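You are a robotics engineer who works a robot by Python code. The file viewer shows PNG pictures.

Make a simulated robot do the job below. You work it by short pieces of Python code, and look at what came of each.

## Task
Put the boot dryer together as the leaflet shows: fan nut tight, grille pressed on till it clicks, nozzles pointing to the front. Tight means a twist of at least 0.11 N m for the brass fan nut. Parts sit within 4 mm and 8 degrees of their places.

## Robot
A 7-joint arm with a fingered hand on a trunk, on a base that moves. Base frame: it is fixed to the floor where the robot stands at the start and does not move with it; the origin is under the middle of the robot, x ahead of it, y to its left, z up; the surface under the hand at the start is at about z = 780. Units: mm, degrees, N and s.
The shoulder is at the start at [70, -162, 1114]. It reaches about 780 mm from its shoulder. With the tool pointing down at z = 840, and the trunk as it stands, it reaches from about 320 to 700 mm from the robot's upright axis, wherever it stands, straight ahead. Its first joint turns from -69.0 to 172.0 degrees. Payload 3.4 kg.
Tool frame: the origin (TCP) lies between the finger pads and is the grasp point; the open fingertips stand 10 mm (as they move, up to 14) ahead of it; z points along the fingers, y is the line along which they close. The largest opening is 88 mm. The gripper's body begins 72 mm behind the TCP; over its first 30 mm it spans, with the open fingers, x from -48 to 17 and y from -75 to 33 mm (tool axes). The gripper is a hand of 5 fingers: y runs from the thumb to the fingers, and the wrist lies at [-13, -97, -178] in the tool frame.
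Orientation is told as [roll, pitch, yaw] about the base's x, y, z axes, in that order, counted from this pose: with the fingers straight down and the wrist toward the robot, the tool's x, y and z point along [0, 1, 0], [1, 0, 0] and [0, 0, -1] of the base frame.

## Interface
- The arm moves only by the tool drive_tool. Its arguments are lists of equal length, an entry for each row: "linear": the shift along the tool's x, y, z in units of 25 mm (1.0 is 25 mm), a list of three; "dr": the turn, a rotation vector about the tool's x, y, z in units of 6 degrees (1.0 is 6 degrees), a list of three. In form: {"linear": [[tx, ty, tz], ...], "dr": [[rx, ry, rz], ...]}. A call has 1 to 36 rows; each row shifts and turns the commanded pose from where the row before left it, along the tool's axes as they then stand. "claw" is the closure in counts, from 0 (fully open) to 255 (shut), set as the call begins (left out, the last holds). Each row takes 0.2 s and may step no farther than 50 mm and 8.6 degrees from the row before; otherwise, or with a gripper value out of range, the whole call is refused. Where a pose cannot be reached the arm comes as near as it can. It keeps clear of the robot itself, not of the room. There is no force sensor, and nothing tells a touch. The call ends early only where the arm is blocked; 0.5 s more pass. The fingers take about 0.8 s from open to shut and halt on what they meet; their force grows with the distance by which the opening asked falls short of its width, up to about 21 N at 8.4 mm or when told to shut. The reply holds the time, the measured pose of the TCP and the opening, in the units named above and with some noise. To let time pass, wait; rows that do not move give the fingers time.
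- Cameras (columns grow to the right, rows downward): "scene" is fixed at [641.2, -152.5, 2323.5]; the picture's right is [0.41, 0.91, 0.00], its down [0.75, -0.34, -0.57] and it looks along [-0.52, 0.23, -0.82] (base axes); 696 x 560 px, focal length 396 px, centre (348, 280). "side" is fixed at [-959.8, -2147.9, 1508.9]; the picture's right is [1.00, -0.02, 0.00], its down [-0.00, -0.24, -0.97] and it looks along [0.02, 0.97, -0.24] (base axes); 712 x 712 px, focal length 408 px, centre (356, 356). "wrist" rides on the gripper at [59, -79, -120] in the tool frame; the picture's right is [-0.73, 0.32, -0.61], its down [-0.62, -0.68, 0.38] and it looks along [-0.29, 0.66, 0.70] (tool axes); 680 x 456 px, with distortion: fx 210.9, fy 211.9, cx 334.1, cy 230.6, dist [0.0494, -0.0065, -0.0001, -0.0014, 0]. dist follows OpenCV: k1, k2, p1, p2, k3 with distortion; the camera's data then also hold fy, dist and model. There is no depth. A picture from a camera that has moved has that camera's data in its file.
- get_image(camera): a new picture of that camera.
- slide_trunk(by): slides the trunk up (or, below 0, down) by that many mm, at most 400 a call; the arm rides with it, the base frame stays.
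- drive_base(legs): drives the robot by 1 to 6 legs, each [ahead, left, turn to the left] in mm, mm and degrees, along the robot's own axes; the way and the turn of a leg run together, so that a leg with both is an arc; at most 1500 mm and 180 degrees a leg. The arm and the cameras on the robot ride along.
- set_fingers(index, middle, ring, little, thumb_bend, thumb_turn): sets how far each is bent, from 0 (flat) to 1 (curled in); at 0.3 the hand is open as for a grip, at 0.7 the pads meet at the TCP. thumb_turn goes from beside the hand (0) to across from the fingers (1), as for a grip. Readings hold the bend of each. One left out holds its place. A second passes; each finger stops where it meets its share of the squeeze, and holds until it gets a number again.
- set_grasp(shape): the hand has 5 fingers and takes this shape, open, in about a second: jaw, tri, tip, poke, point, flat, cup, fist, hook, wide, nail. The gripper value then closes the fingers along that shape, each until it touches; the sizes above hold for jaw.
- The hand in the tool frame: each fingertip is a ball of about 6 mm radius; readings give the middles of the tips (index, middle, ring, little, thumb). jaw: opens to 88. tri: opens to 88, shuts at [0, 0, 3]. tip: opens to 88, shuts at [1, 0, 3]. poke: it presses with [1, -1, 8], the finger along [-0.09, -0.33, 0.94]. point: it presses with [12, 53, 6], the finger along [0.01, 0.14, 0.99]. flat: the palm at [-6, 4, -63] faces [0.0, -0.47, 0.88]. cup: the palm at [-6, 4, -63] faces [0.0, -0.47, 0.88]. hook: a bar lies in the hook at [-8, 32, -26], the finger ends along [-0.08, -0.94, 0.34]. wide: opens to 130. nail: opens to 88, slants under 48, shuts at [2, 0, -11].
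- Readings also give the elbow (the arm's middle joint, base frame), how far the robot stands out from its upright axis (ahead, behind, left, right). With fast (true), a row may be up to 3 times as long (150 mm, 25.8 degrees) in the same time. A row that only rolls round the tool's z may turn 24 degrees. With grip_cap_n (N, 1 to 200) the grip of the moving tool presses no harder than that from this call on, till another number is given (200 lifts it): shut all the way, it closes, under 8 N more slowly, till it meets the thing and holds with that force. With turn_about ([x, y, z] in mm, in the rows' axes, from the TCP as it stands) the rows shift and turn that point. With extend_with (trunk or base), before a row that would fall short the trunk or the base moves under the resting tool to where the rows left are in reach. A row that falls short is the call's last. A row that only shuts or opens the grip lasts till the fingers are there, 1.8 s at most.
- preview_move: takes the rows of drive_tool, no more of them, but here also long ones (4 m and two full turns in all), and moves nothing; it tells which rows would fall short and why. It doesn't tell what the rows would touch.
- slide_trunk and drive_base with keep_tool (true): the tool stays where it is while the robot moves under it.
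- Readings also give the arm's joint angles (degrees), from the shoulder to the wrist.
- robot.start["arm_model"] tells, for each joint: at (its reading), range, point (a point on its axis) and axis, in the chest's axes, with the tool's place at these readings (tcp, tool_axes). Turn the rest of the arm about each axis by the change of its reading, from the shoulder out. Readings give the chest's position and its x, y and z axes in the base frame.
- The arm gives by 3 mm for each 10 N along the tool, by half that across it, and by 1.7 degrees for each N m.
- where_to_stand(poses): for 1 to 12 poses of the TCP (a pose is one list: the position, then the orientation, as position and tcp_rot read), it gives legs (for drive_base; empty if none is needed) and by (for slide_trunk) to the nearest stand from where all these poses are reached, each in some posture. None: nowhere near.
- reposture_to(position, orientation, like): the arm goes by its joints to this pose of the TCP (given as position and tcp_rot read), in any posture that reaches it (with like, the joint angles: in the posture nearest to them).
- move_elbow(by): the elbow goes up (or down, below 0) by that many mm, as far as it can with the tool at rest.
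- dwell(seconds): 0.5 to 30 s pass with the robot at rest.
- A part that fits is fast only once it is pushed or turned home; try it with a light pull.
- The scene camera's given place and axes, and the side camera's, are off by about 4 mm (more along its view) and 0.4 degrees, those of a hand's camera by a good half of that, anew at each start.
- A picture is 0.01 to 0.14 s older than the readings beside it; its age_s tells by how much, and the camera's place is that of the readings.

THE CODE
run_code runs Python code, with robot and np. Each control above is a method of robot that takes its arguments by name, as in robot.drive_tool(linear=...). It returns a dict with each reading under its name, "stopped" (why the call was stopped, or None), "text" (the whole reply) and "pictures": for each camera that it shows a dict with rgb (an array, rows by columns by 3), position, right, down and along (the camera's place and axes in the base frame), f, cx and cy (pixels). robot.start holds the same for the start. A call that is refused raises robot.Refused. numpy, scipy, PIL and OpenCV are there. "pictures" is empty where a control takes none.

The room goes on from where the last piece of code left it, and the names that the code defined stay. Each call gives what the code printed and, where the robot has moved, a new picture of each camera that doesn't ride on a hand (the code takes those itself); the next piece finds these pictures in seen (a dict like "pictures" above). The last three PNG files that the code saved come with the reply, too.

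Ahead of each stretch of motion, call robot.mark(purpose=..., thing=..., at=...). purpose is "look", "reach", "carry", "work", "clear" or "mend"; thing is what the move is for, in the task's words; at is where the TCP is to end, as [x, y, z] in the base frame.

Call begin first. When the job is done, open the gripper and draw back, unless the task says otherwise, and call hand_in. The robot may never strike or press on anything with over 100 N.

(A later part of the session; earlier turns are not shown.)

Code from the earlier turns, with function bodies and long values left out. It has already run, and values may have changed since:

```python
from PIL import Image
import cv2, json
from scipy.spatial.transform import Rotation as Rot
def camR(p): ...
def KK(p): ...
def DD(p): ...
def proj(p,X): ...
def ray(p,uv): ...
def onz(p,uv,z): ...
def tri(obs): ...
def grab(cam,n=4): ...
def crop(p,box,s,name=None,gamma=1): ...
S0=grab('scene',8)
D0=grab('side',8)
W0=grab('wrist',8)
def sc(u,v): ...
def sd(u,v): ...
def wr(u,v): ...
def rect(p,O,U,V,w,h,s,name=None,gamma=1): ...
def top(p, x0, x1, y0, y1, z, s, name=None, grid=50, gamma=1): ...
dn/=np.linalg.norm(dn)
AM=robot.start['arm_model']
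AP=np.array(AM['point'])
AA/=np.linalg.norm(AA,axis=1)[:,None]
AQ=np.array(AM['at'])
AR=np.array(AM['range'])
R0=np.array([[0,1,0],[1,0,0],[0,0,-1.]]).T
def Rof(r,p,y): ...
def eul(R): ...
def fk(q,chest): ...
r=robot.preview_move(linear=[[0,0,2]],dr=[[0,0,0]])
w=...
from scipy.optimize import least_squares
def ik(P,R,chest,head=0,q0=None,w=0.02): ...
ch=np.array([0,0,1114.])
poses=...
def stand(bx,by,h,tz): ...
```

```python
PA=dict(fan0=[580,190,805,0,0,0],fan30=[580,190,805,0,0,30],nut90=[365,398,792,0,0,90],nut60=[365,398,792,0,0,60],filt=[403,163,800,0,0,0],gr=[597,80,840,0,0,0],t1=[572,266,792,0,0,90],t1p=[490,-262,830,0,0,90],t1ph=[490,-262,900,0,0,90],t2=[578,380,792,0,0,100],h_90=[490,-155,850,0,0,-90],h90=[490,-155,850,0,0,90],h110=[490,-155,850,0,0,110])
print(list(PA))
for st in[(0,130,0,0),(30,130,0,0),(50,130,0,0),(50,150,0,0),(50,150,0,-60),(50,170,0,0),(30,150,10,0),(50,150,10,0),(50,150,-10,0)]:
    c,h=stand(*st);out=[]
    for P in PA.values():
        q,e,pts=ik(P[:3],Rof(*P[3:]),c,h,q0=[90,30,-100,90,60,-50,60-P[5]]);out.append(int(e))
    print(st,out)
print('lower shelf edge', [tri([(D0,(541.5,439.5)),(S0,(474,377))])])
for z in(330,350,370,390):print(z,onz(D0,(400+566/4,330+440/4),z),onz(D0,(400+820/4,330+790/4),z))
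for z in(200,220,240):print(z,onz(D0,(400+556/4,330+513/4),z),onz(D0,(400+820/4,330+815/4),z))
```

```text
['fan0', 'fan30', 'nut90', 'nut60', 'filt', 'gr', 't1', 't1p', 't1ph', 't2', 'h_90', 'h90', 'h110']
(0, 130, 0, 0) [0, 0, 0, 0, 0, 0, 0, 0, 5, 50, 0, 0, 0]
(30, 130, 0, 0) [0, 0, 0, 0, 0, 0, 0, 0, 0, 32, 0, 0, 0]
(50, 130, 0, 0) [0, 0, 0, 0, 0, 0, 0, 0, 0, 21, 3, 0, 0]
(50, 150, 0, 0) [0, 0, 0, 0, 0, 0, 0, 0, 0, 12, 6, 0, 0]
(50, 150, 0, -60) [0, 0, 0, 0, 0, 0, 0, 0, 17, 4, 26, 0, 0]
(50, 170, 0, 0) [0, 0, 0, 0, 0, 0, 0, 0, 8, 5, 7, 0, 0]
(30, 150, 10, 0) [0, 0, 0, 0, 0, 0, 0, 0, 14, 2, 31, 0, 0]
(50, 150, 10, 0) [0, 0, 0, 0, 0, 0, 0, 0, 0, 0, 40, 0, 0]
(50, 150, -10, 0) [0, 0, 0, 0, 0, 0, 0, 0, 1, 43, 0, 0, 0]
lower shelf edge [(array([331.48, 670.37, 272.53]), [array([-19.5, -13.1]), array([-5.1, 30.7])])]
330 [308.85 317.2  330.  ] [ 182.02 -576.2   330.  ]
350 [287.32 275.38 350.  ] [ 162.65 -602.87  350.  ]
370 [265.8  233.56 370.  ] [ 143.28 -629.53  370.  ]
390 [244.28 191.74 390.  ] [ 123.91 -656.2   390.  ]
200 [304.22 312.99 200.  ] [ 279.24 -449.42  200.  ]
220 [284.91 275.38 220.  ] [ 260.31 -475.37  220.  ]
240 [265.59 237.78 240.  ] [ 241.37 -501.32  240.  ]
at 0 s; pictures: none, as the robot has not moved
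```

```python
ST={'r':robot.start,'cmd':None}
def upd(r):
    ST['r']=r; return r
def meas(): r=ST['r']; return np.r_[r['position'],r['tcp_rot']].astype(float)
def show(r=None,tips=False):
    r=r or ST['r']
    print('t',r['time'],'pos',r['position'],'rot',r['tcp_rot'],'open',r['opening'],'stop',r['stopped'],'q',r['joint angles'],'chest',r['chest position'])
    if ST['cmd'] is not None: print('  cmd',ST['cmd'],'meas-cmd',meas()-ST['cmd'])
    if tips: print('  tips',r['fingertips'],'bend',r['bend'])
def sync(): ST['cmd']=meas()
def plan(wps,v=220,w=38,start=None,sm=0.4):
    P=[np.array(ST['cmd'] if start is None else start,float)];T=[0]
    for p in wps:
        vv=p[6] if len(p)>6 else v
        p=np.array(p[:6],float)
        ang=np.degrees(Rot.from_matrix(Rof(*P[-1][3:]).T@Rof(*p[3:])).magnitude())
        ang=max(ang,abs(p[5]-P[-1][5]))
        T.append(T[-1]+max(np.linalg.norm(p[:3]-P[-1][:3])/vv,ang/w,1e-3));P.append(p)
    P=np.array(P);T=np.array(T)
    n=max(1,int(np.ceil((T[-1]+sm)/0.2-1e-6)));T=T*(n*0.2-sm)/T[-1] if n*0.2>sm+1e-6 else T
    out=[]
    for k in range(1,n+1):
        ts=k*0.2-np.linspace(0,sm,21)
        out.append([np.interp(ts,T,P[:,j]).mean() for j in range(6)])
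    out[-1]=P[-1]
    return np.array([P[0]]+[np.array(o) for o in out])
def rows(S):
    L=[];D=[]
    for a,b in zip(S[:-1],S[1:]):
        Ra,Rb=Rof(*a[3:]),Rof(*b[3:])
        L.append((Ra.T@(b[:3]-a[:3])/25).tolist());D.append((np.degrees(Rot.from_matrix(Ra.T@Rb).as_rotvec())/6).tolist())
    return L,D
def prev(wps,**k):
    S=plan(wps,**k);L,D=rows(S)
    if len(L)>36: S=S[np.unique(np.linspace(0,len(S)-1,37).round().astype(int))];L,D=rows(S)
    t=robot.preview_move(linear=L,dr=D)['text'];print(len(L),'rows:',t);return t
def go(wps,claw=None,cap=None,v=220,w=38,sm=0.4,hold=0,quiet=False,check=True,**kw):
    S=plan(wps,v=v,w=w,sm=sm);L,D=rows(S)
    L+=[[0,0,0]]*hold;D+=[[0,0,0]]*hold
    if check and len(L)<=36 and 'extend_with' not in kw:
        t=robot.preview_move(linear=L,dr=D)['text']
        if not t.startswith('every row'): raise RuntimeError(t)
    if claw is not None: kw['claw']=int(claw)
    if cap is not None: kw['grip_cap_n']=cap
    for i in range(0,len(L),36):
        r=upd(robot.drive_tool(linear=L[i:i+36],dr=D[i:i+36],**kw))
        if r['stopped']:
            print('STOPPED',r['text']);sync();return r
    ST['cmd']=S[-1].copy()
    if not quiet: show()
    return r
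def grip(claw,cap=None,n=1):
    kw={} if cap is None else {'grip_cap_n':cap}
    r=upd(robot.drive_tool(linear=[[0,0,0]]*n,dr=[[0,0,0]]*n,claw=int(claw),**kw));show(tips=True);return r
PICS={'W0':W0}
def snap(name,save=True,n=1):
    p=grab('wrist',n);p['r']=ST['r'];p['cmd']=None if ST['cmd'] is None else ST['cmd'].copy();PICS[name]=p
    if save: crop(p,(0,0,680,456),2,'w.png')
    return p
W0['r']=robot.start
robot.mark(purpose='reach',thing='fan',at=[431,225,1052])
r=upd(robot.drive_base(legs=[[25,130,0]]));sync();print(r['text'])
W1=snap('W1')
a=robot.get_image(camera='wrist')['pictures']['wrist']['rgb'];print(np.abs(a.astype(int)-W1['rgb']).mean())
rect(W1,[855,540,1053],[0,-1,0],dn,460,330,3,'c.png');
```

```text
time: 1.7
position: [430.8, 221.3, 1051.9]
tcp_rot: [0.1, 0.1, -0.2]
opening: 87.3
shape: jaw
bend: [0.3, 0.3, 0.3, 0.3, 0.3, 0.97]
fingertips: [[5.4, 48.9, 2.1], [-9.4, 50.9, 2.9], [-22.6, 49.7, 0.1], [-36.5, 48.4, -16.1], [-0.1, -50.1, 0.9]]
joint angles: [126.6, 7.0, -100.2, 113.8, 85.5, -80.8, 107.3]
elbow: [345.5, -43.4, 1296.8]
trunk travel left (down, up): [-600.0, 340.0]
robot x, y, heading: [19.9, 126.6, 0.0]
stands out: [471.0, 261.0, 261.0, 261.0]
chest position: [25.2, 126.7, 1113.8]
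chest axes: [[1.0, 0.0, -0.0008], [0.0, 1.0, 0.0], [0.0008, 0.0, 1.0]]
0.8824432404540764
at 2 s; pictures: scene, side, w.png, c.png
```

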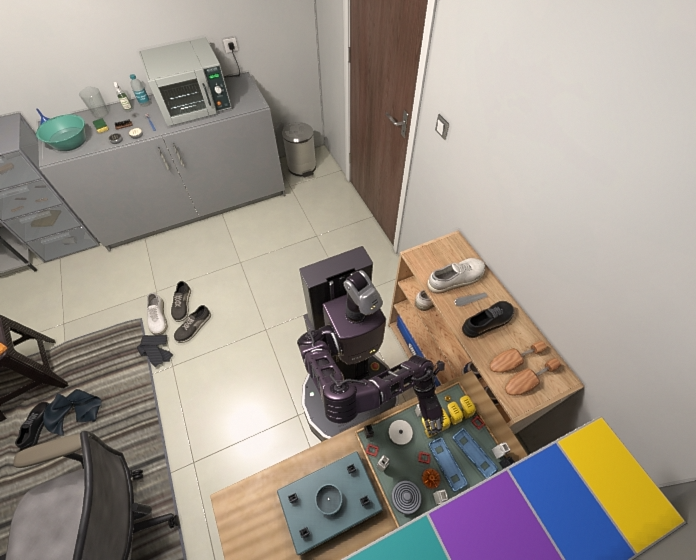

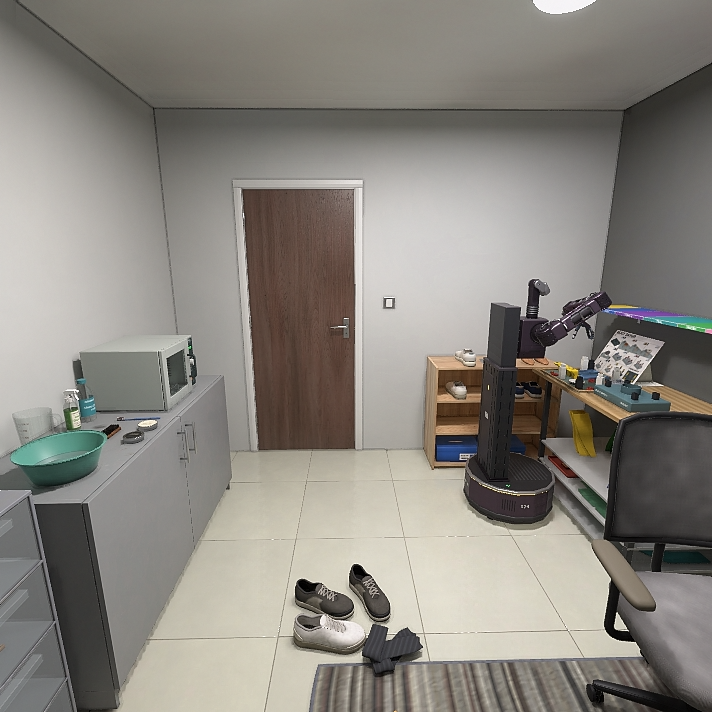

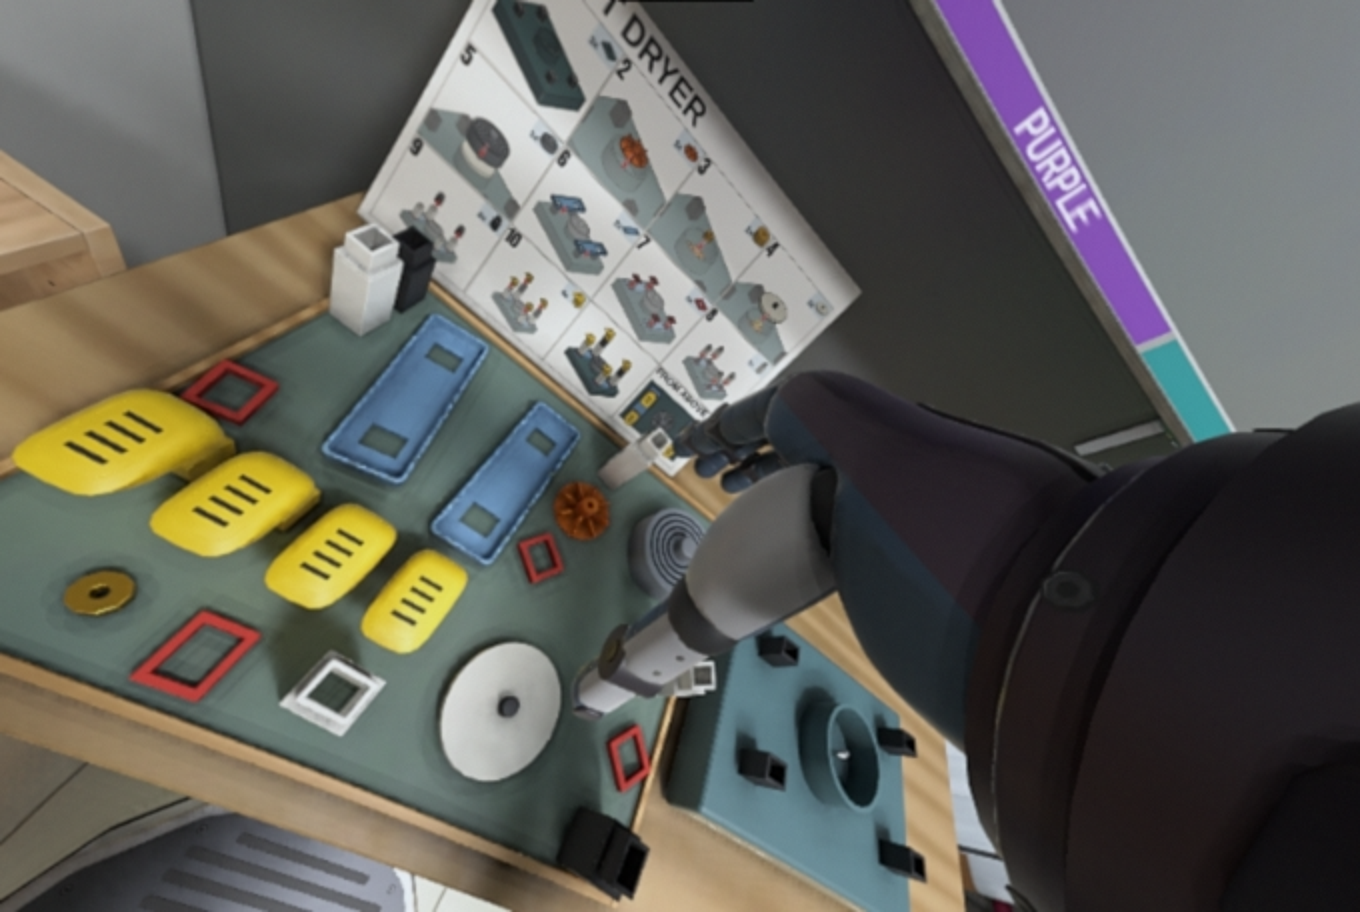

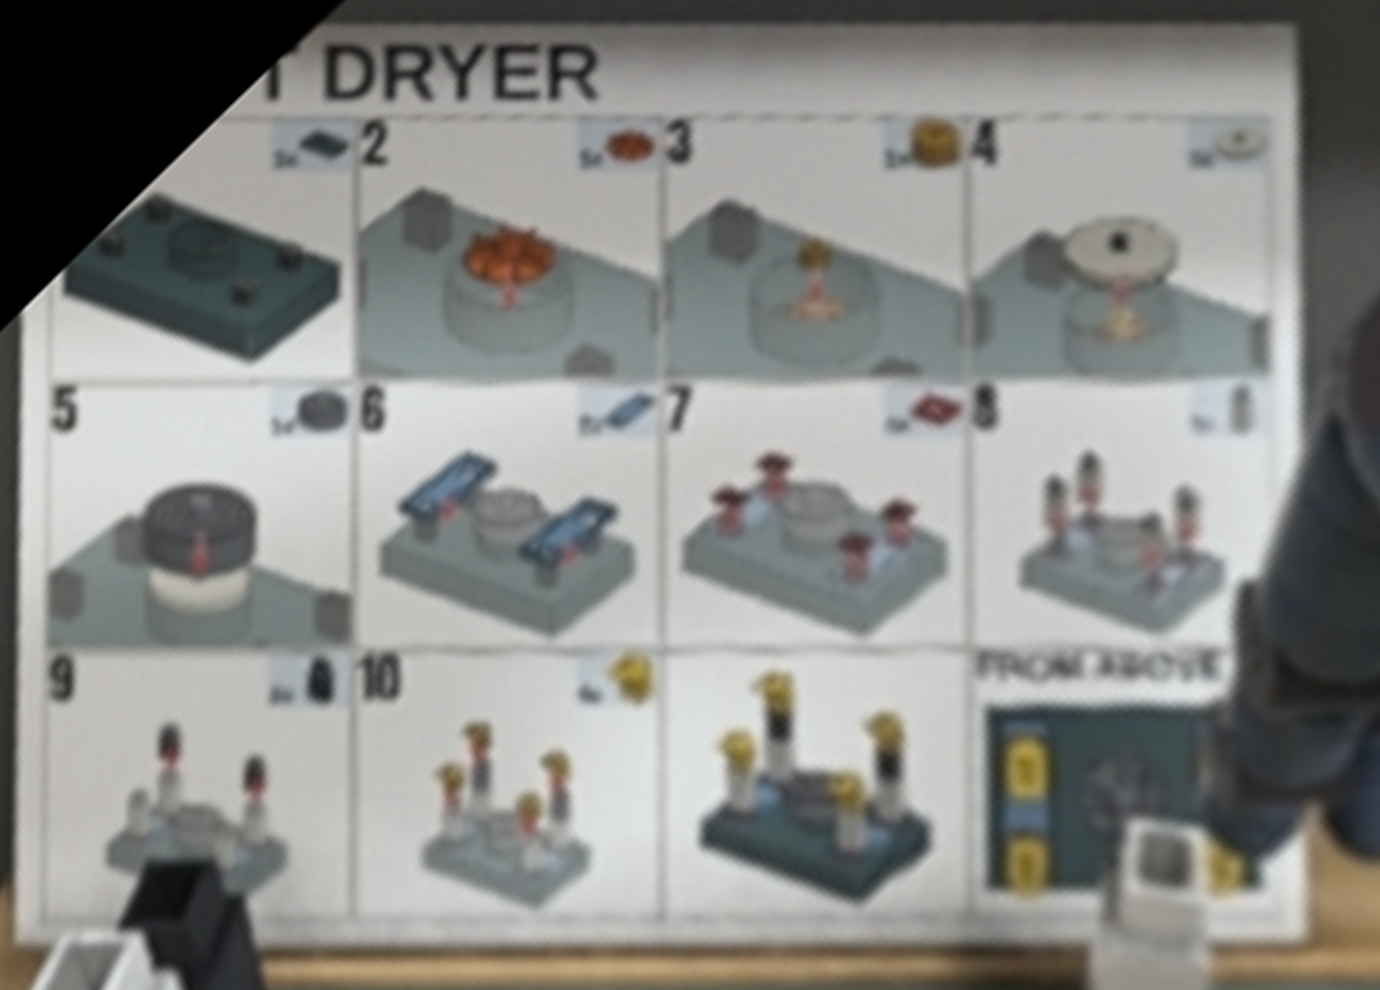

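```python
W1=snap('W1',n=8,save=False)
def zoom(p,X,half=30,s=10,gamma=1,marks=None):
    # crop around the image of the 3D point X; ticks give pixel coordinates
    u,v=np.round(proj(p,X) if len(X)==3 else X).astype(int)
    im=np.array(crop(p,(u-half,v-half,u+half,v+half),s,gamma=gamma))
    for k in range((u-half)//10*10+10,u+half,10):
        x=int((k-(u-half)+.5)*s);cv2.line(im,(x,0),(x,8),(255,0,255),1);cv2.putText(im,str(k),(x-13,21),0,.42,(255,0,255),1)
    for k in range((v-half)//10*10+10,v+half,10):
        y=int((k-(v-half)+.5)*s);cv2.line(im,(0,y),(8,y),(255,0,255),1);cv2.putText(im,str(k),(10,y+4),0,.42,(255,0,255),1)
    if marks is not None:
        for m in marks:
            q=(proj(p,np.array(m).reshape(-1,3))-[u-half,v-half]+.5)*s
            for a in q:
                if abs(a).max()<5000: cv2.circle(im,(int(a[0]*16),int(a[1]*16)),18,(0,255,0),-1,cv2.LINE_AA,4)
    return im
def tile(ims,name='a.png',cols=None):
    cols=cols or len(ims);h=max(i.shape[0] for i in ims);w=max(i.shape[1] for i in ims)
    out=np.zeros((h*((len(ims)-1)//cols+1),w*cols,3),np.uint8)
    for k,i in enumerate(ims): out[k//cols*h:k//cols*h+i.shape[0],k%cols*w:k%cols*w+i.shape[1]]=i
    Image.fromarray(out).save(name)
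for n,a,b in[('hub',(498,408),(590,505)),('filter knob',(374,586),(509,706)),('shaft',(765,666),(845,755)),('leaflet tr',(789,188),(861,292)),('grille knob',(603,457),(688,545)),('W3 top',(568,338),(657,441)),('W4 top',(212,68),(371,237))]:
    print(n,tri([(W0,wr(*a)),(W1,wr(*b))]))
tile([zoom(W0,wr(500,400),50,7),zoom(W1,wr(590,495),50,7),zoom(W0,wr(765,690),50,7),zoom(W1,wr(830,760),50,7)],cols=2)
c=np.array([25,127,1114.])
for yaw in(-75,-60,-45,105,120):
    q,e,pts=ik([578,190,805],Rof(0,0,yaw),c,0,q0=[90,30,-100,90,60,-50,60-yaw]);print(yaw,np.round(q),round(e,1))
```

```text
hub (array([579.98, 187.76, 803.76]), [array([ 0., -0.]), array([-0. ,  0.1])])
filter knob (array([399.84, 162.56, 806.16]), [array([ 0.2, -0.1]), array([-0.1,  0.2])])
shaft (array([ 493.53, -154.35,  865.33]), [array([-0.1,  0.1]), array([ 0.1, -0. ])])
leaflet tr (array([ 846.31,  110.73, 1046.17]), [array([ 0.1, -0.1]), array([-0.1,  0.1])])
grille knob (array([591.94,  81.79, 835.35]), [array([ 0.8, -0.7]), array([-0.7,  0.7])])
W3 top (array([641.97, 180.26, 876.04]), [array([-0.1,  0.1]), array([ 0.1, -0.1])])
W4 top (array([605.09, 451.63, 877.83]), [array([-0.1,  0. ]), array([ 0. , -0.1])])
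-75 [  94.  -22. -143.   46.  107.  -80.  137.] 11.1
-60 [  93.  -18. -134.   53.   91.  -80.  132.] 0.0
-45 [  91.  -10. -123.   65.   73.  -80.  127.] 0.0
105 [ 70.   4. -74.  41. 102. -74. -77.] 0.0
120 [  80.   -9. -121.   15.  153.  -80. -106.] 3.6
at 2 s; pictures: a.png
```

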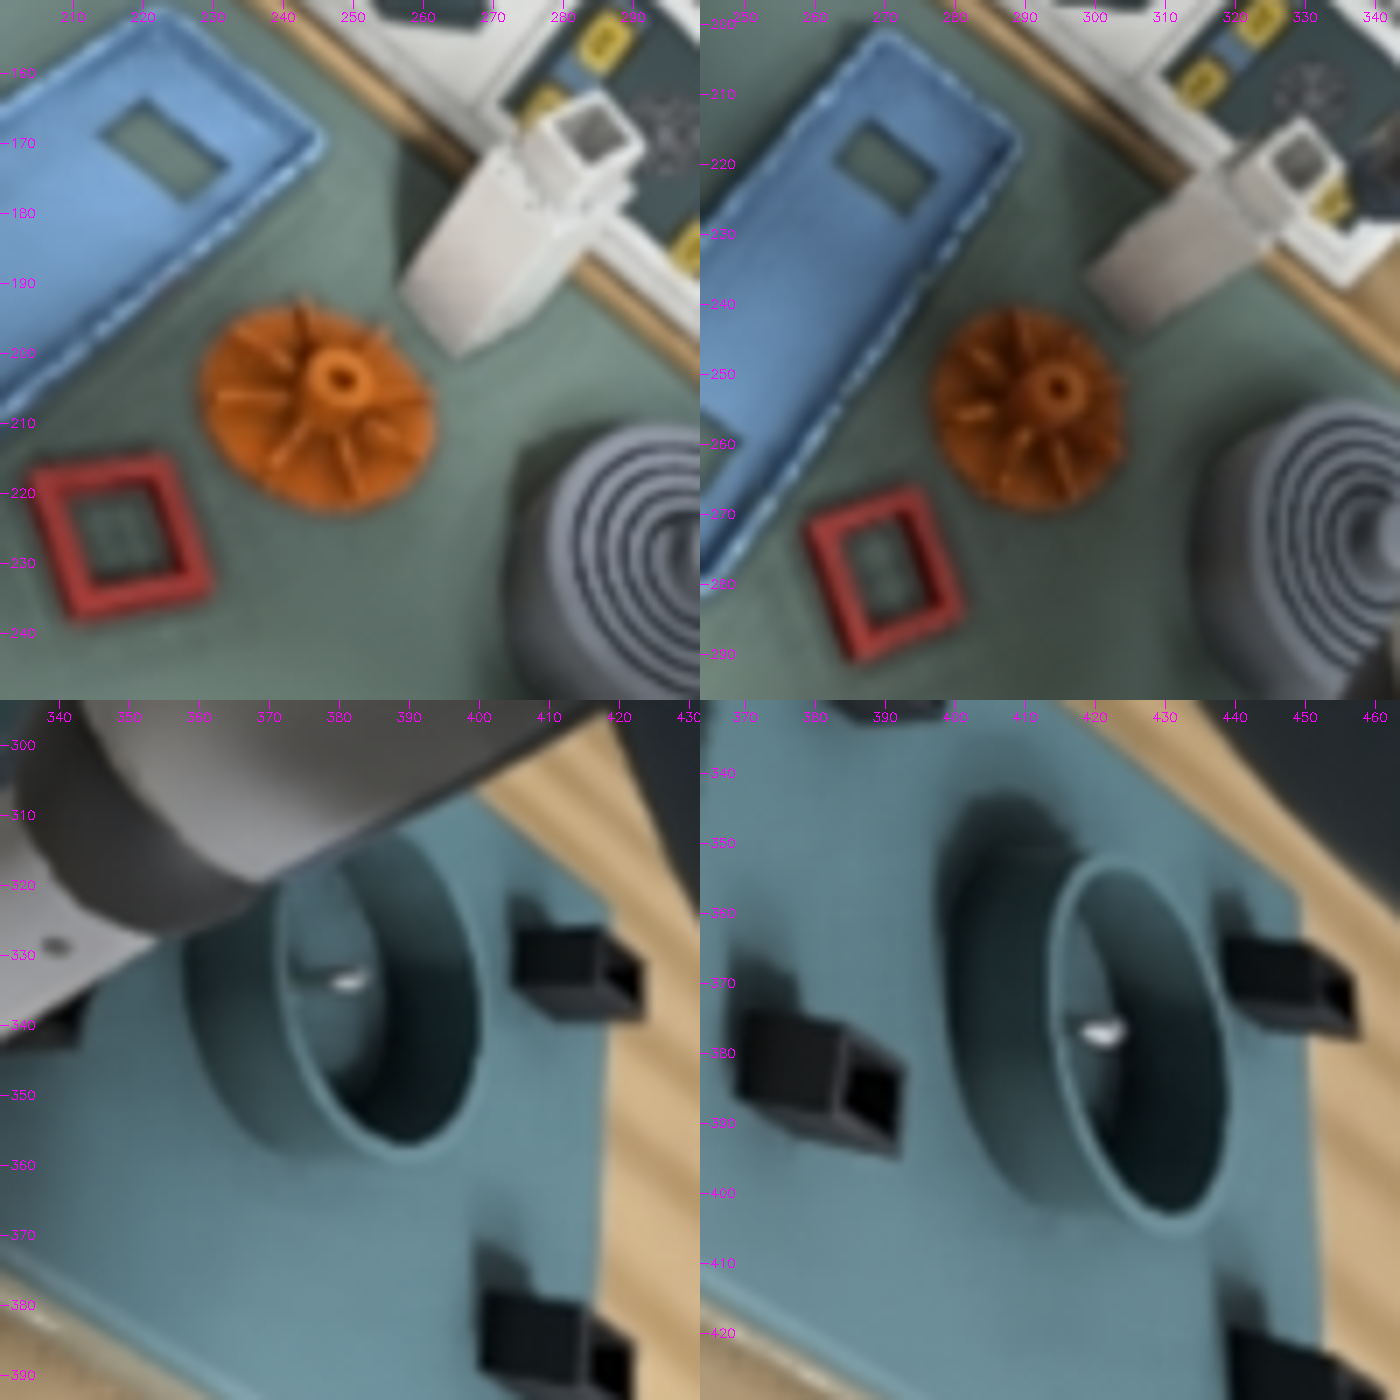

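```python
robot.mark(purpose='reach',thing='fan',at=[580,188,802])
r=upd(robot.set_grasp(shape='tri'));show(tips=True)
sync()
r=go([(525,200,915,0,0,-15)],claw=140);print(r['fingertips'],r['bend'])
W2=snap('W2',n=4)
rect(W2,[855,540,1053],[0,-1,0],dn,460,330,3,'c.png');
```

```text
t 2.6 pos [431.4, 222.3, 1051.9] rot [0.1, 0.0, -0.2] open 86.5 stop None q [126.6, 7.0, -100.2, 113.8, 85.5, -80.8, 107.3] chest [25.0, 126.2, 1113.8]
  cmd [ 430.8  221.3 1051.9    0.1    0.1   -0.2] meas-cmd [ 0.6  1.   0.   0.  -0.1  0. ]
  tips [[6.4, 48.1, 1.8], [-6.9, 50.5, 3.5], [-20.8, -4.5, -42.3], [-31.3, -7.1, -46.1], [-0.1, -50.1, 0.9]] bend [0.31, 0.3, 0.92, 0.92, 0.3, 0.97]
t 5.0 pos [525.9, 200.4, 915.7] rot [0.1, 0.0, -15.0] open 39.6 stop None q [115.2, -1.0, -123.4, 98.9, 74.7, -68.3, 118.9] chest [25.9, 126.4, 1115.5]
  cmd [525. 200. 915.   0.   0. -15.] meas-cmd [0.9 0.4 0.7 0.1 0.  0. ]
[[7.4, 24.8, 4.0], [-6.8, 25.7, 3.5], [-21.0, -5.6, -46.9], [-31.4, -6.3, -52.0], [0.4, -25.8, 2.6]] [0.52, 0.52, 0.95, 0.96, 0.52, 1.0]
at 5 s; pictures: scene, side, w.png, c.png
```

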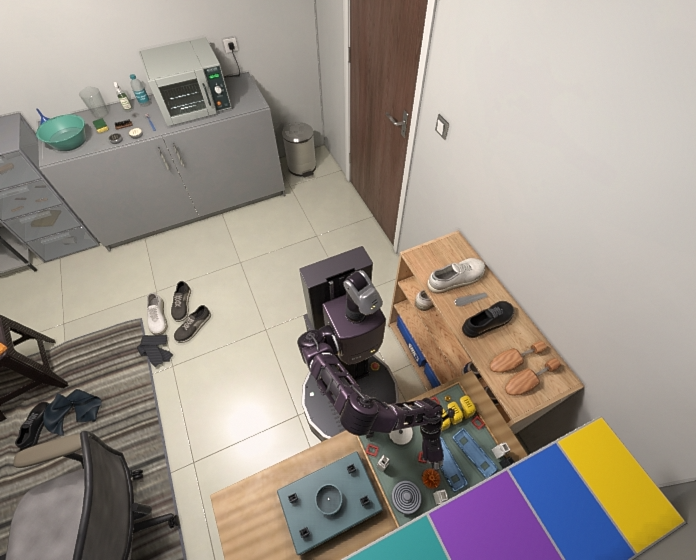

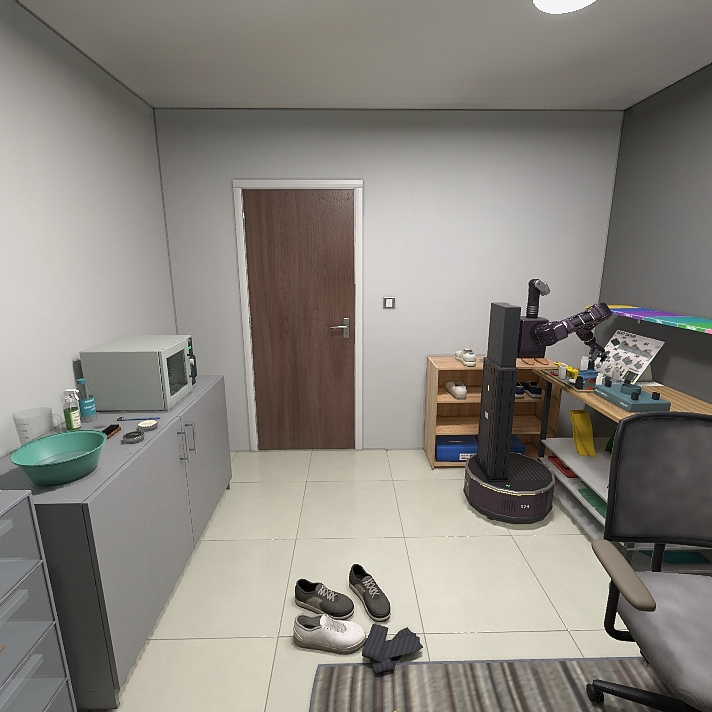

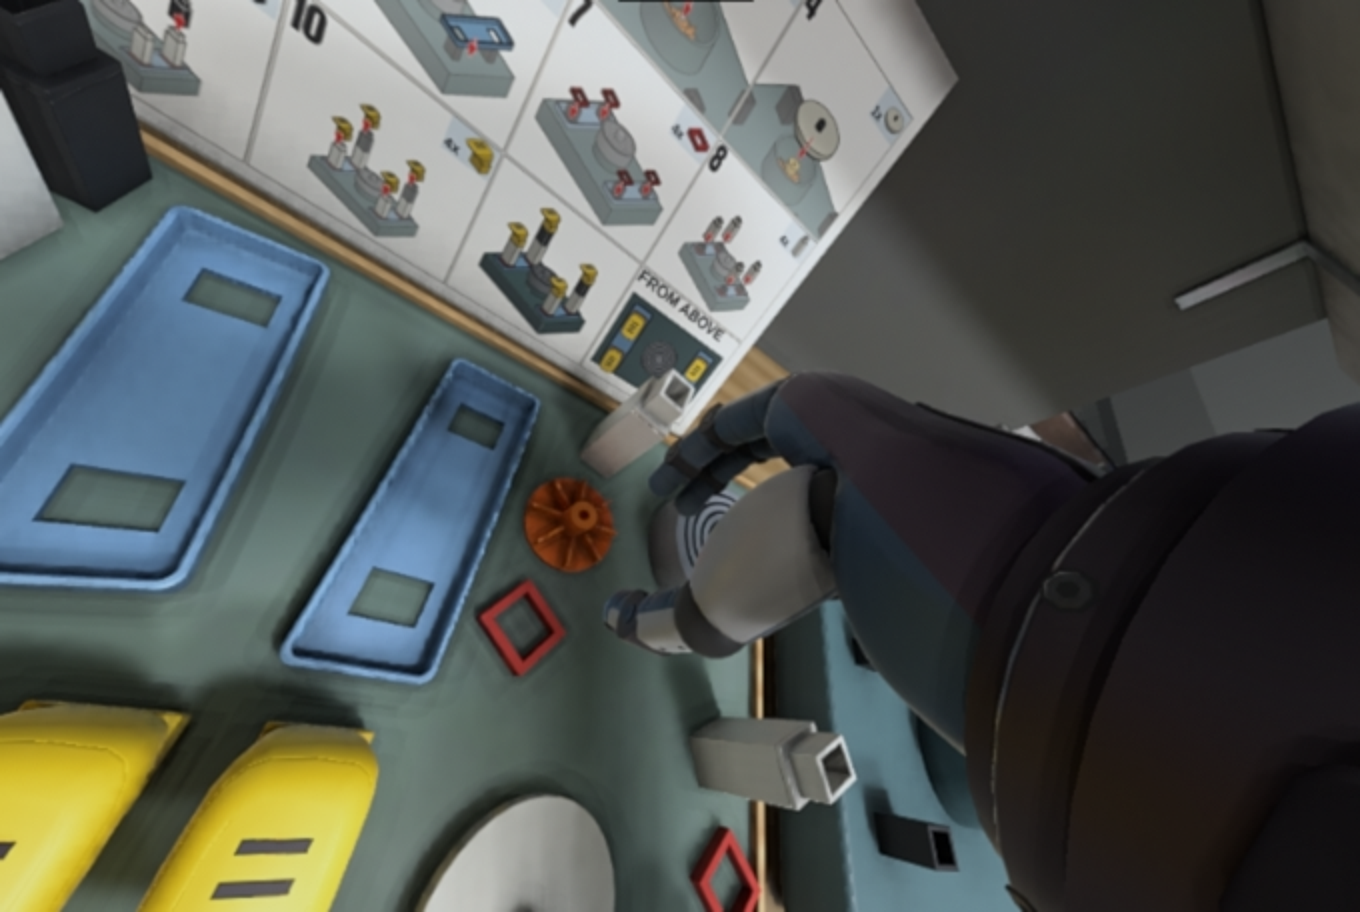

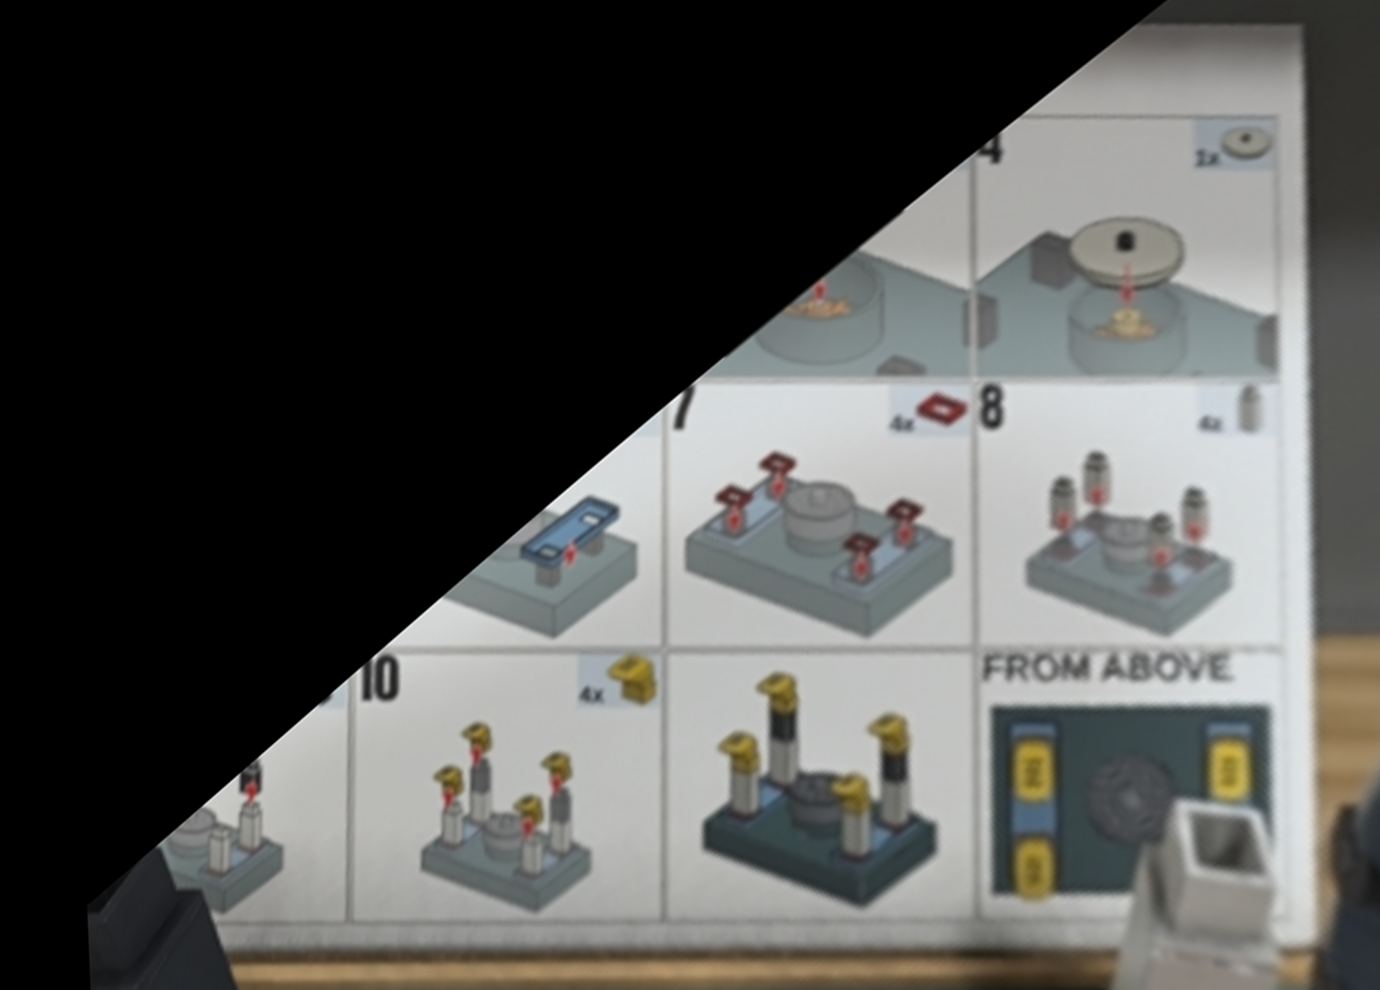

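```python
from scipy.ndimage import map_coordinates, gaussian_filter
for k,p in PICS.items():
    r=p['r'];R=Rof(*r['tcp_rot']);print(k,R.T@(p['position']-r['position']),np.round((camR(p)@R).ravel()*1000,1))
def Rz(a): a=np.radians(a);return np.array([[np.cos(a),-np.sin(a),0],[np.sin(a),np.cos(a),0],[0,0,1]])
def seg(a,b,n,vis=True):
    a=np.array(a,float);b=np.array(b,float);t=np.linspace(.12,.88,n)[:,None]
    return a+(b-a)*t,np.tile((b-a)/max(np.linalg.norm(b-a),1e-9),(n,1)),np.full(n,bool(vis))
def e_box(c,sx,sy,z0,z1,parts='tvb',ox=0,oy=0,n=8):
    # c: camera in the part's frame
    a,b=sx/2,sy/2;K=[(ox+a,oy+b),(ox-a,oy+b),(ox-a,oy-b),(ox+a,oy-b)]
    fv=[c[1]>oy+b,c[0]<ox-a,c[1]<oy-b,c[0]>ox+a];o=[]
    for i in range(4):
        p,q=K[i],K[(i+1)%4]
        if 't' in parts:o.append(seg((*p,z1),(*q,z1),n))
        if 'T' in parts:o.append(seg((*p,z1),(*q,z1),n,not fv[i]))
        if 'F' in parts:o.append(seg((*p,z1),(*q,z1),n,fv[i]))
        if 'b' in parts:o.append(seg((*p,z0),(*q,z0),n,fv[i]))
        if 'B' in parts:o.append(seg((*p,z0),(*q,z0),n,not fv[i]))
        if 'v' in parts:o.append(seg((*p,z0),(*p,z1),n,fv[i] or fv[i-1]))
        if 's' in parts:o.append(seg((*p,z0),(*p,z1),n,fv[i]!=fv[i-1]))
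    return o
def e_cyl(c,d,z0,z1,parts='tvb',n=36):
    r=d/2;t=np.arange(n)*2*np.pi/n;N=np.c_[np.cos(t),np.sin(t),0*t];T=np.c_[-np.sin(t),np.cos(t),0*t]
    fv=N[:,:2]@c[:2]>r;o=[]
    for ch,z,v in(('t',z1,np.ones(n,bool)),('T',z1,~fv),('F',z1,fv),('b',z0,fv),('B',z0,~fv)):
        if ch in parts:o.append((N*r+[0,0,z],T,v))
    if 'v' in parts:
        D=np.hypot(*c[:2]);a0=np.arctan2(c[1],c[0]);da=np.arccos(min(1,r/D))
        for a in(a0+da,a0-da):o.append(seg((r*np.cos(a),r*np.sin(a),z0),(r*np.cos(a),r*np.sin(a),z1),6))
    return o
def place(fn,P,p):
    R=Rot.from_euler('xyz',[P.get('rx',0),P.get('ry',0),0],degrees=True).as_matrix()@Rz(P.get('yaw',0));t=np.array([P['x'],P['y'],P['z']])
    o=fn(P,R.T@(p['position']-t))
    return np.vstack([a[0] for a in o])@R.T+t,np.vstack([a[1] for a in o])@R.T,np.concatenate([a[2] for a in o])
HANDPOLY=np.array([(395,183),(412,182),(460,199),(555,225),(600,213),(680,198),(680,456),(500,456),(482,384),(450,355),(425,325),(414,299),(368,326),(345,310),(340,280),(355,250),(385,228),(380,205)],np.int32)
def handmask(p):
    m=np.zeros((456,680),np.uint8);cv2.fillPoly(m,[HANDPOLY],1)
    r=p['r'];R=Rof(*r['tcp_rot']);T=np.array(r['position']);tips=np.array(r['fingertips'])
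    for i,rad,anchor in((0,7,(392,203)),(1,7,(385,235)),(4,7.5,(358,305))):
        X=T+R@tips[i];u=proj(p,X);rr=rad*211/np.linalg.norm(X-p['position'])
        if abs(u).max()<2000:
            mid=(u+np.array(anchor))/2+(np.array([-5,-5]) if i<4 else np.array([-3,6]))
            cv2.polylines(m,[np.array([u,mid,anchor]).round().astype(np.int32)],False,1,int(2*rr+3))
    return m
def prep(p):
    if 'g' not in p:
        im=(p['rgb']/255.)**p.get('gam',0.8)*255
        p['g']=[gaussian_filter(im[...,k],0.5) for k in range(3)]
        p['m']=handmask(p) if 'r' in p else np.zeros(p['rgb'].shape[:2],np.uint8)
    return p
def search(p,X,T,vis,k,thr=4):
    prep(p);u=proj(p,X);t=proj(p,X+T*.2)-u;t/=np.maximum(np.linalg.norm(t,axis=1),1e-9)[:,None];nn=np.c_[-t[:,1],t[:,0]]
    H,W=p['m'].shape;ok=vis&(u[:,0]>3)&(u[:,0]<W-4)&(u[:,1]>3)&(u[:,1]<H-4)
    ui=np.clip(u.round().astype(int),0,[W-1,H-1]);ok&=p['m'][ui[:,1],ui[:,0]]==0
    s=np.arange(-k-.75,k+.76,.25);pr=0
    for d in(-.7,0,.7):
        q=u[:,None]+nn[:,None]*s[None,:,None]+t[:,None]*d
        pr=pr+np.stack([map_coordinates(g,[q[...,1],q[...,0]],order=1,mode='nearest') for g in p['g']],-1)/3
    G=np.linalg.norm(pr[:,4:]-pr[:,:-4],axis=-1);s=s[2:-2]
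    pk=np.zeros_like(G,bool);pk[:,1:-1]=(G[:,1:-1]>=G[:,:-2])&(G[:,1:-1]>=G[:,2:])
    sc_=np.where(pk,np.sqrt(G)*np.exp(-.5*(s/(k*.9))**2),0);j=sc_.argmax(1);i=np.arange(len(j))
    ok&=(sc_[i,j]>0)&(G[i,j]>thr)
    wgt=np.maximum(G-.7*G[i,j][:,None],0)*(abs(s[None]-s[j][:,None])<=1.01)
    off=(wgt*s).sum(1)/np.maximum(wgt.sum(1),1e-9)
    return u+nn*off[:,None],nn,ok,np.minimum(G[i,j]/15,1)
def fit(fn,P,free,pics,ks=(3,2,1.5,1.2),thr=4,verbose=True,prior=None):
    P=dict(P);free=free.split();P0=dict(P)
    for f in free:P.setdefault(f,0);P0.setdefault(f,0)
    for k in ks:
        C=[search(p,*place(fn,P,p),k,thr) for p in pics]
        def res(x):
            Q=dict(P);Q.update(zip(free,x))
            o=[(((proj(p,place(fn,Q,p)[0])-c[0])*c[1]).sum(1)*c[3])[c[2]] for p,c in zip(pics,C)]
            o.append(np.array([(Q[f]-P0[f])*(prior or {}).get(f,0.01) for f in free]))
            return np.concatenate(o)
        s=least_squares(res,[P[f] for f in free],loss='soft_l1',f_scale=.3,diff_step=None,x_scale=1.,max_nfev=15)
        P.update(zip(free,map(float,s.x)))
    if verbose:
        sg=1.48*np.median(abs(s.fun));cov=np.linalg.pinv(s.jac.T@s.jac)*sg**2*3
        print(' '.join('%s=%.2f(%.2f)'%(f,P[f],cov[i,i]**.5) for i,f in enumerate(free)),'| n',len(s.fun),'res %.2f'%sg)
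    return P
def over(p,items,half=35,s=9,gamma=.8,at=None):
    ms=[]
    for fn,P in items:
        X,T,v=place(fn,P,p);ms.append(X[v])
    return zoom(p,ms[0].mean(0) if at is None else at,half,s,gamma,ms)
def m_fan(P,c): return e_cyl(c,P['D'],0,P['h0'],'Tb')+e_cyl(c,P['d'],0,P['h'],'t',20)+e_cyl(c,P['dh'],0,P['h'],'t',10)
FAN=fit(m_fan,dict(x=580,y=188,z=784,D=62,h0=2,d=18,h=20,dh=7),'x y z D d h dh',[W0,W1,W2])
tile([over(p,[(m_fan,FAN)],28,8) for p in(W0,W1,W2)]+[zoom(p,[580,188,790],28,8,.7) for p in(W0,W1,W2)],cols=3)
```

```text
W0 [  58.83  -79.71 -119.9 ] [-725.7  326.  -605.9 -625.2 -680.   383.  -287.1  656.6  697.4]
W1 [  60.63  -80.32 -120.45] [-724.8  323.5 -608.3 -625.4 -679.5  383.8 -289.2  658.6  694.6]
W2 [  58.05  -81.65 -120.9 ] [-725.3  325.6 -606.6 -625.3 -680.2  382.6 -287.9  656.8  697. ]
x=576.16(0.30) y=187.53(0.15) z=790.32(0.55) D=60.94(0.25) d=17.84(0.29) h=18.27(0.37) dh=6.17(0.40) | n 203 res 0.29
at 5 s; pictures: a.png
```

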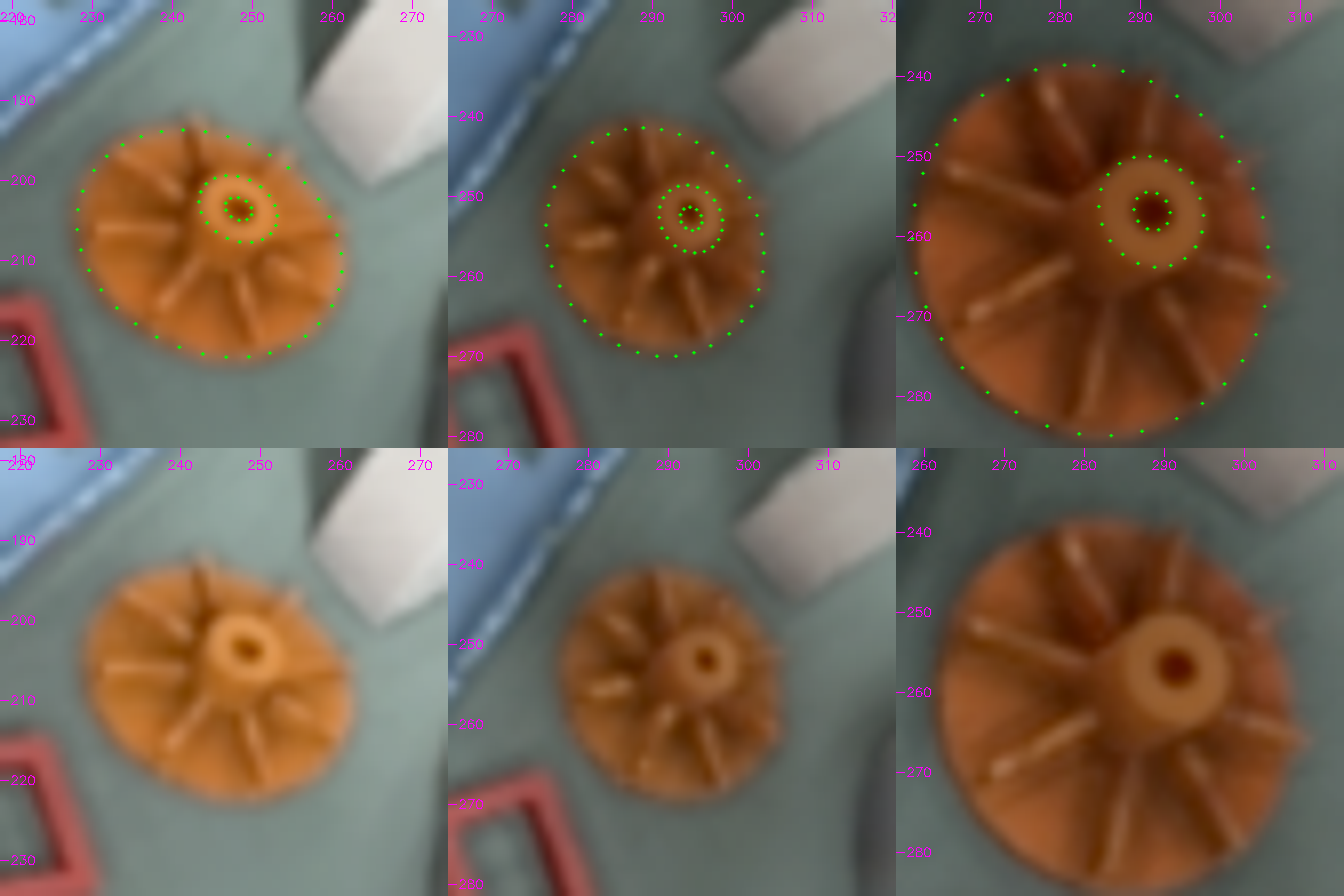

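```python
for i in range(3):
    p=robot.get_image(camera='wrist')['pictures']['wrist'];print(p['position'],np.round(p['along']*1000,1),p['age_s'])
print(W2['position'],np.round(W2['along']*1000,1))
prev([(572,190,880,0,0,-50),(577,188,835,0,0,-55),(577,188,803,0,0,-55)])
def m_tube(P,c): return e_box(c,P['sx'],P['sy'],0,P['h'],'bvF')+e_box(c,P['tx'],P['ty'],P['h'],P['H'],'tv')
def m_collar(P,c): return e_box(c,P['sx'],P['sy'],0,P['h'],'tb')+e_box(c,P['ix'],P['iy'],0,P['h'],'t',n=6)
W3t=fit(m_tube,dict(x=638,y=180,z=789,yaw=-12,sx=27,sy=32,h=68,H=88,tx=21,ty=25),'x y z yaw sx sy h H tx ty',[W0,W1,W2])
W2t=fit(m_tube,dict(x=475,y=53,z=789,yaw=35,sx=27,sy=32,h=68,H=88,tx=21,ty=25),'x y z yaw sx sy h H tx ty',[W0,W2],ks=(4,3,2,1.5,1.2))
CB=fit(m_collar,dict(x=511,y=200,z=789,yaw=-35,sx=33,sy=38,h=5,ix=22,iy=27),'x y z yaw sx sy h ix iy',[W0,W1,W2])
tile([over(p,[(f,P)],45,5) for p in(W0,W2) for f,P in((m_tube,W3t),(m_tube,W2t),(m_collar,CB))],cols=3)
```

```text
[ 462.   277.4 1036.7] [ 560.2 -446.9 -697.5] 0.036
[ 462.   277.4 1036.7] [ 560.2 -446.9 -697.5] 0.036
[ 462.   277.4 1036.7] [ 560.2 -446.9 -697.5] 0.036
[ 462.   277.4 1036.7] [ 560.2 -446.9 -697.5]
9 rows: every row is in reach
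fingertips at the last pose, as now bent (base frame): [[596.0, 172.0, 800.0], [585.0, 163.0, 800.0], [555.0, 181.0, 850.0], [547.0, 176.0, 855.0], [561.0, 209.0, 801.0]]
x=637.48(0.73) y=179.68(0.27) z=781.58(1.45) yaw=-23.12(1.23) sx=16.48(1.84) sy=31.90(0.54) h=76.39(1.20) H=99.51(1.44) tx=17.78(0.83) ty=22.76(0.43) | n 291 res 0.45
x=472.88(0.47) y=49.99(0.70) z=784.28(1.47) yaw=30.00(0.93) sx=27.03(0.67) sy=41.03(1.82) h=76.85(1.35) H=91.58(1.57) tx=19.59(0.92) ty=24.34(1.25) | n 182 res 0.57
x=512.27(0.28) y=199.40(0.16) z=784.52(0.95) yaw=-37.02(0.49) sx=31.90(0.27) sy=39.25(0.32) h=7.79(0.71) ix=21.62(0.31) iy=28.09(0.61) | n 211 res 0.31
at 5 s; pictures: scene, side, a.png
```

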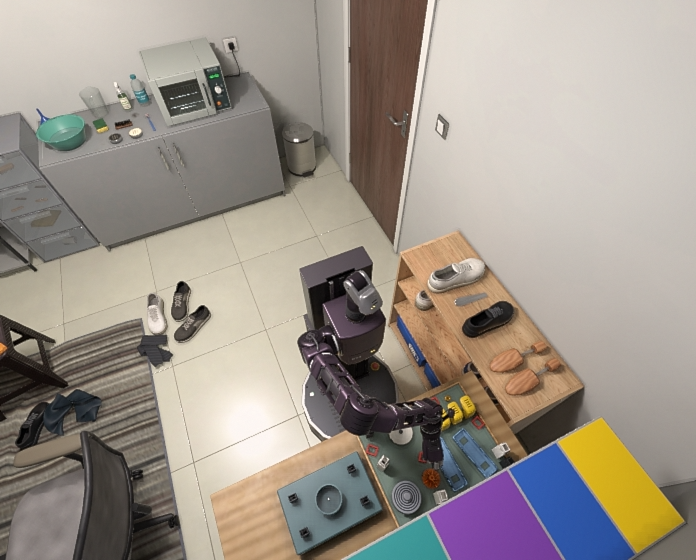

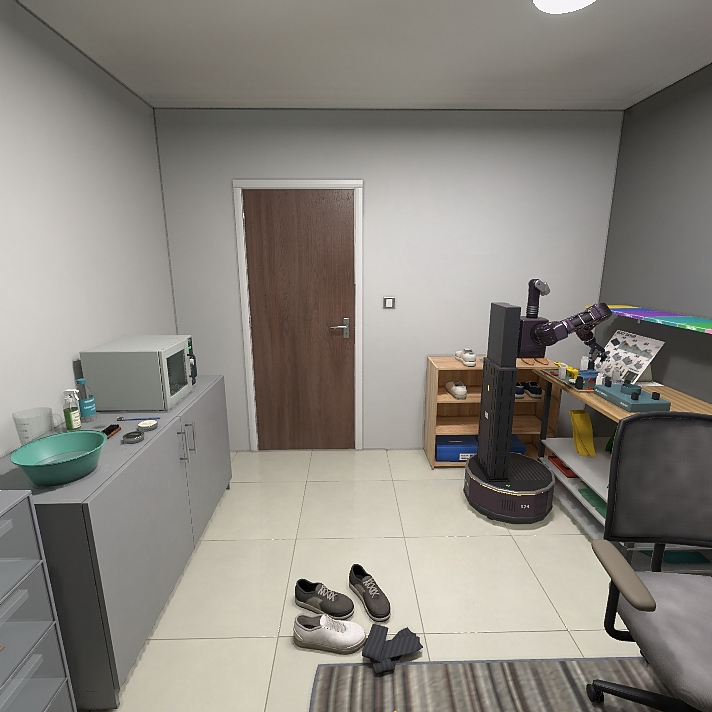

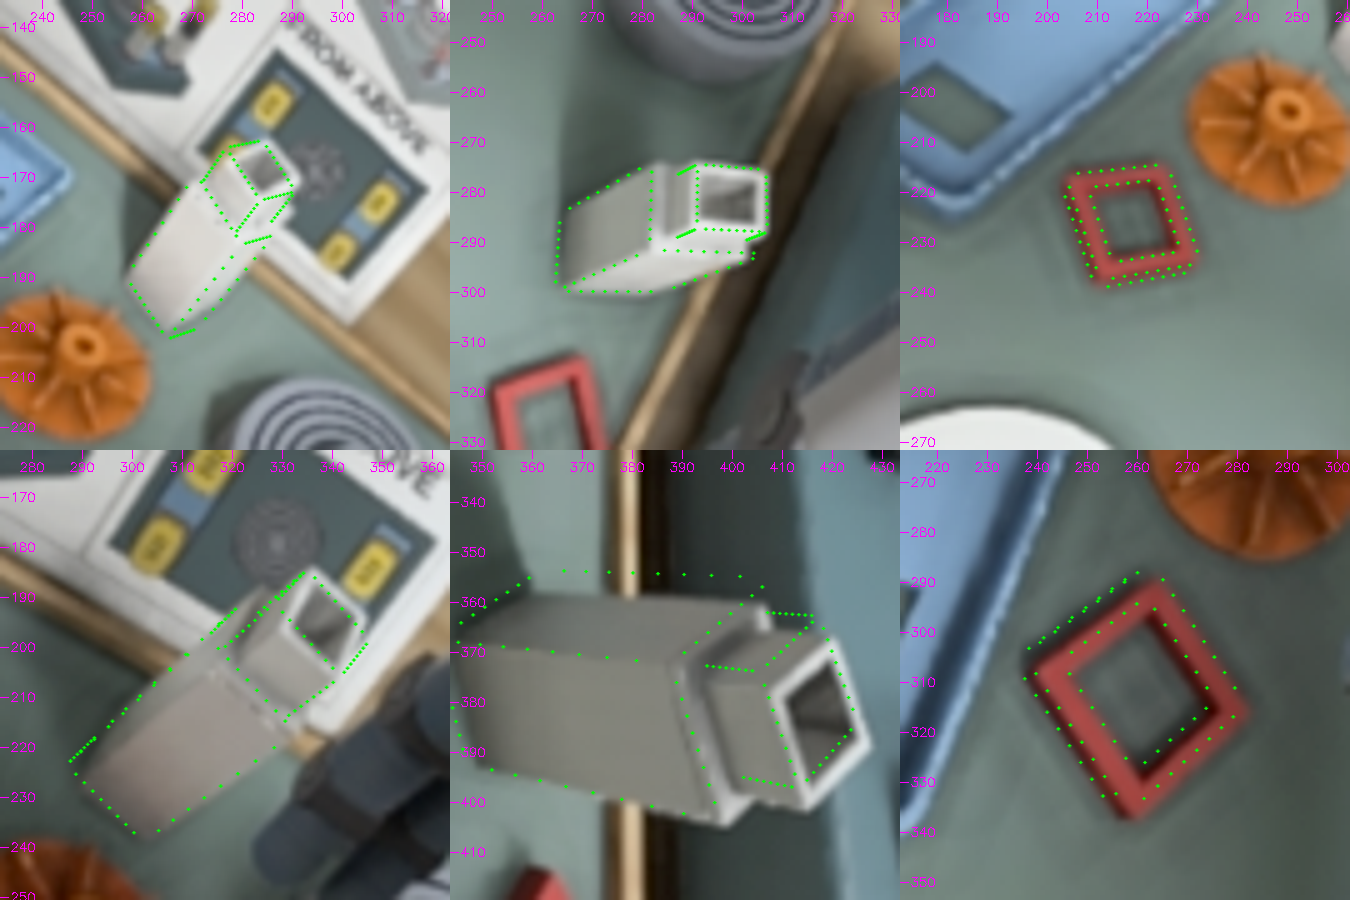

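```python
r=go([(560,192,890,0,0,-56),(576,188,860,0,0,-58),(576,188,832,0,0,-58)],claw=155);print(r['fingertips'],r['bend'])
W3=snap('W3',n=4)
FAN3=fit(m_fan,FAN,'x y z',[W3],ks=(5,3,2,1.5))
FAN=fit(m_fan,FAN,'x y z D d h dh',[W0,W1,W2,W3],ks=(4,3,2,1.5))
R=Rof(*r['tcp_rot']);T=np.array(r['position'])
tips=np.array(r['fingertips'])@R.T+T
tile([over(W3,[(m_fan,FAN3)],60,6),zoom(W3,T,60,6,.6,[tips])])
```

```text
t 7.2 pos [576.5, 190.4, 831.2] rot [-0.1, 0.2, -57.7] open 32.8 stop None q [98.4, -16.7, -133.2, 58.8, 93.0, -80.0, 131.5] chest [25.2, 127.2, 1113.1]
  cmd [576. 188. 832.   0.   0. -58.] meas-cmd [ 0.5  2.4 -0.8 -0.1  0.2  0.3]
[[7.1, 23.8, 4.0], [-7.0, 22.3, 4.2], [-20.9, -5.8, -46.4], [-31.4, -6.3, -52.0], [-0.3, -23.9, 3.3]] [0.54, 0.54, 0.95, 0.96, 0.56, 1.0]
x=576.57(0.13) y=185.31(0.39) z=788.02(0.63) | n 64 res 0.31
x=576.30(0.17) y=187.24(0.19) z=790.52(0.42) D=60.52(0.29) d=17.70(0.35) h=18.15(0.43) dh=6.30(0.42) | n 265 res 0.41
at 7 s; pictures: scene, side, w.png, a.png
```

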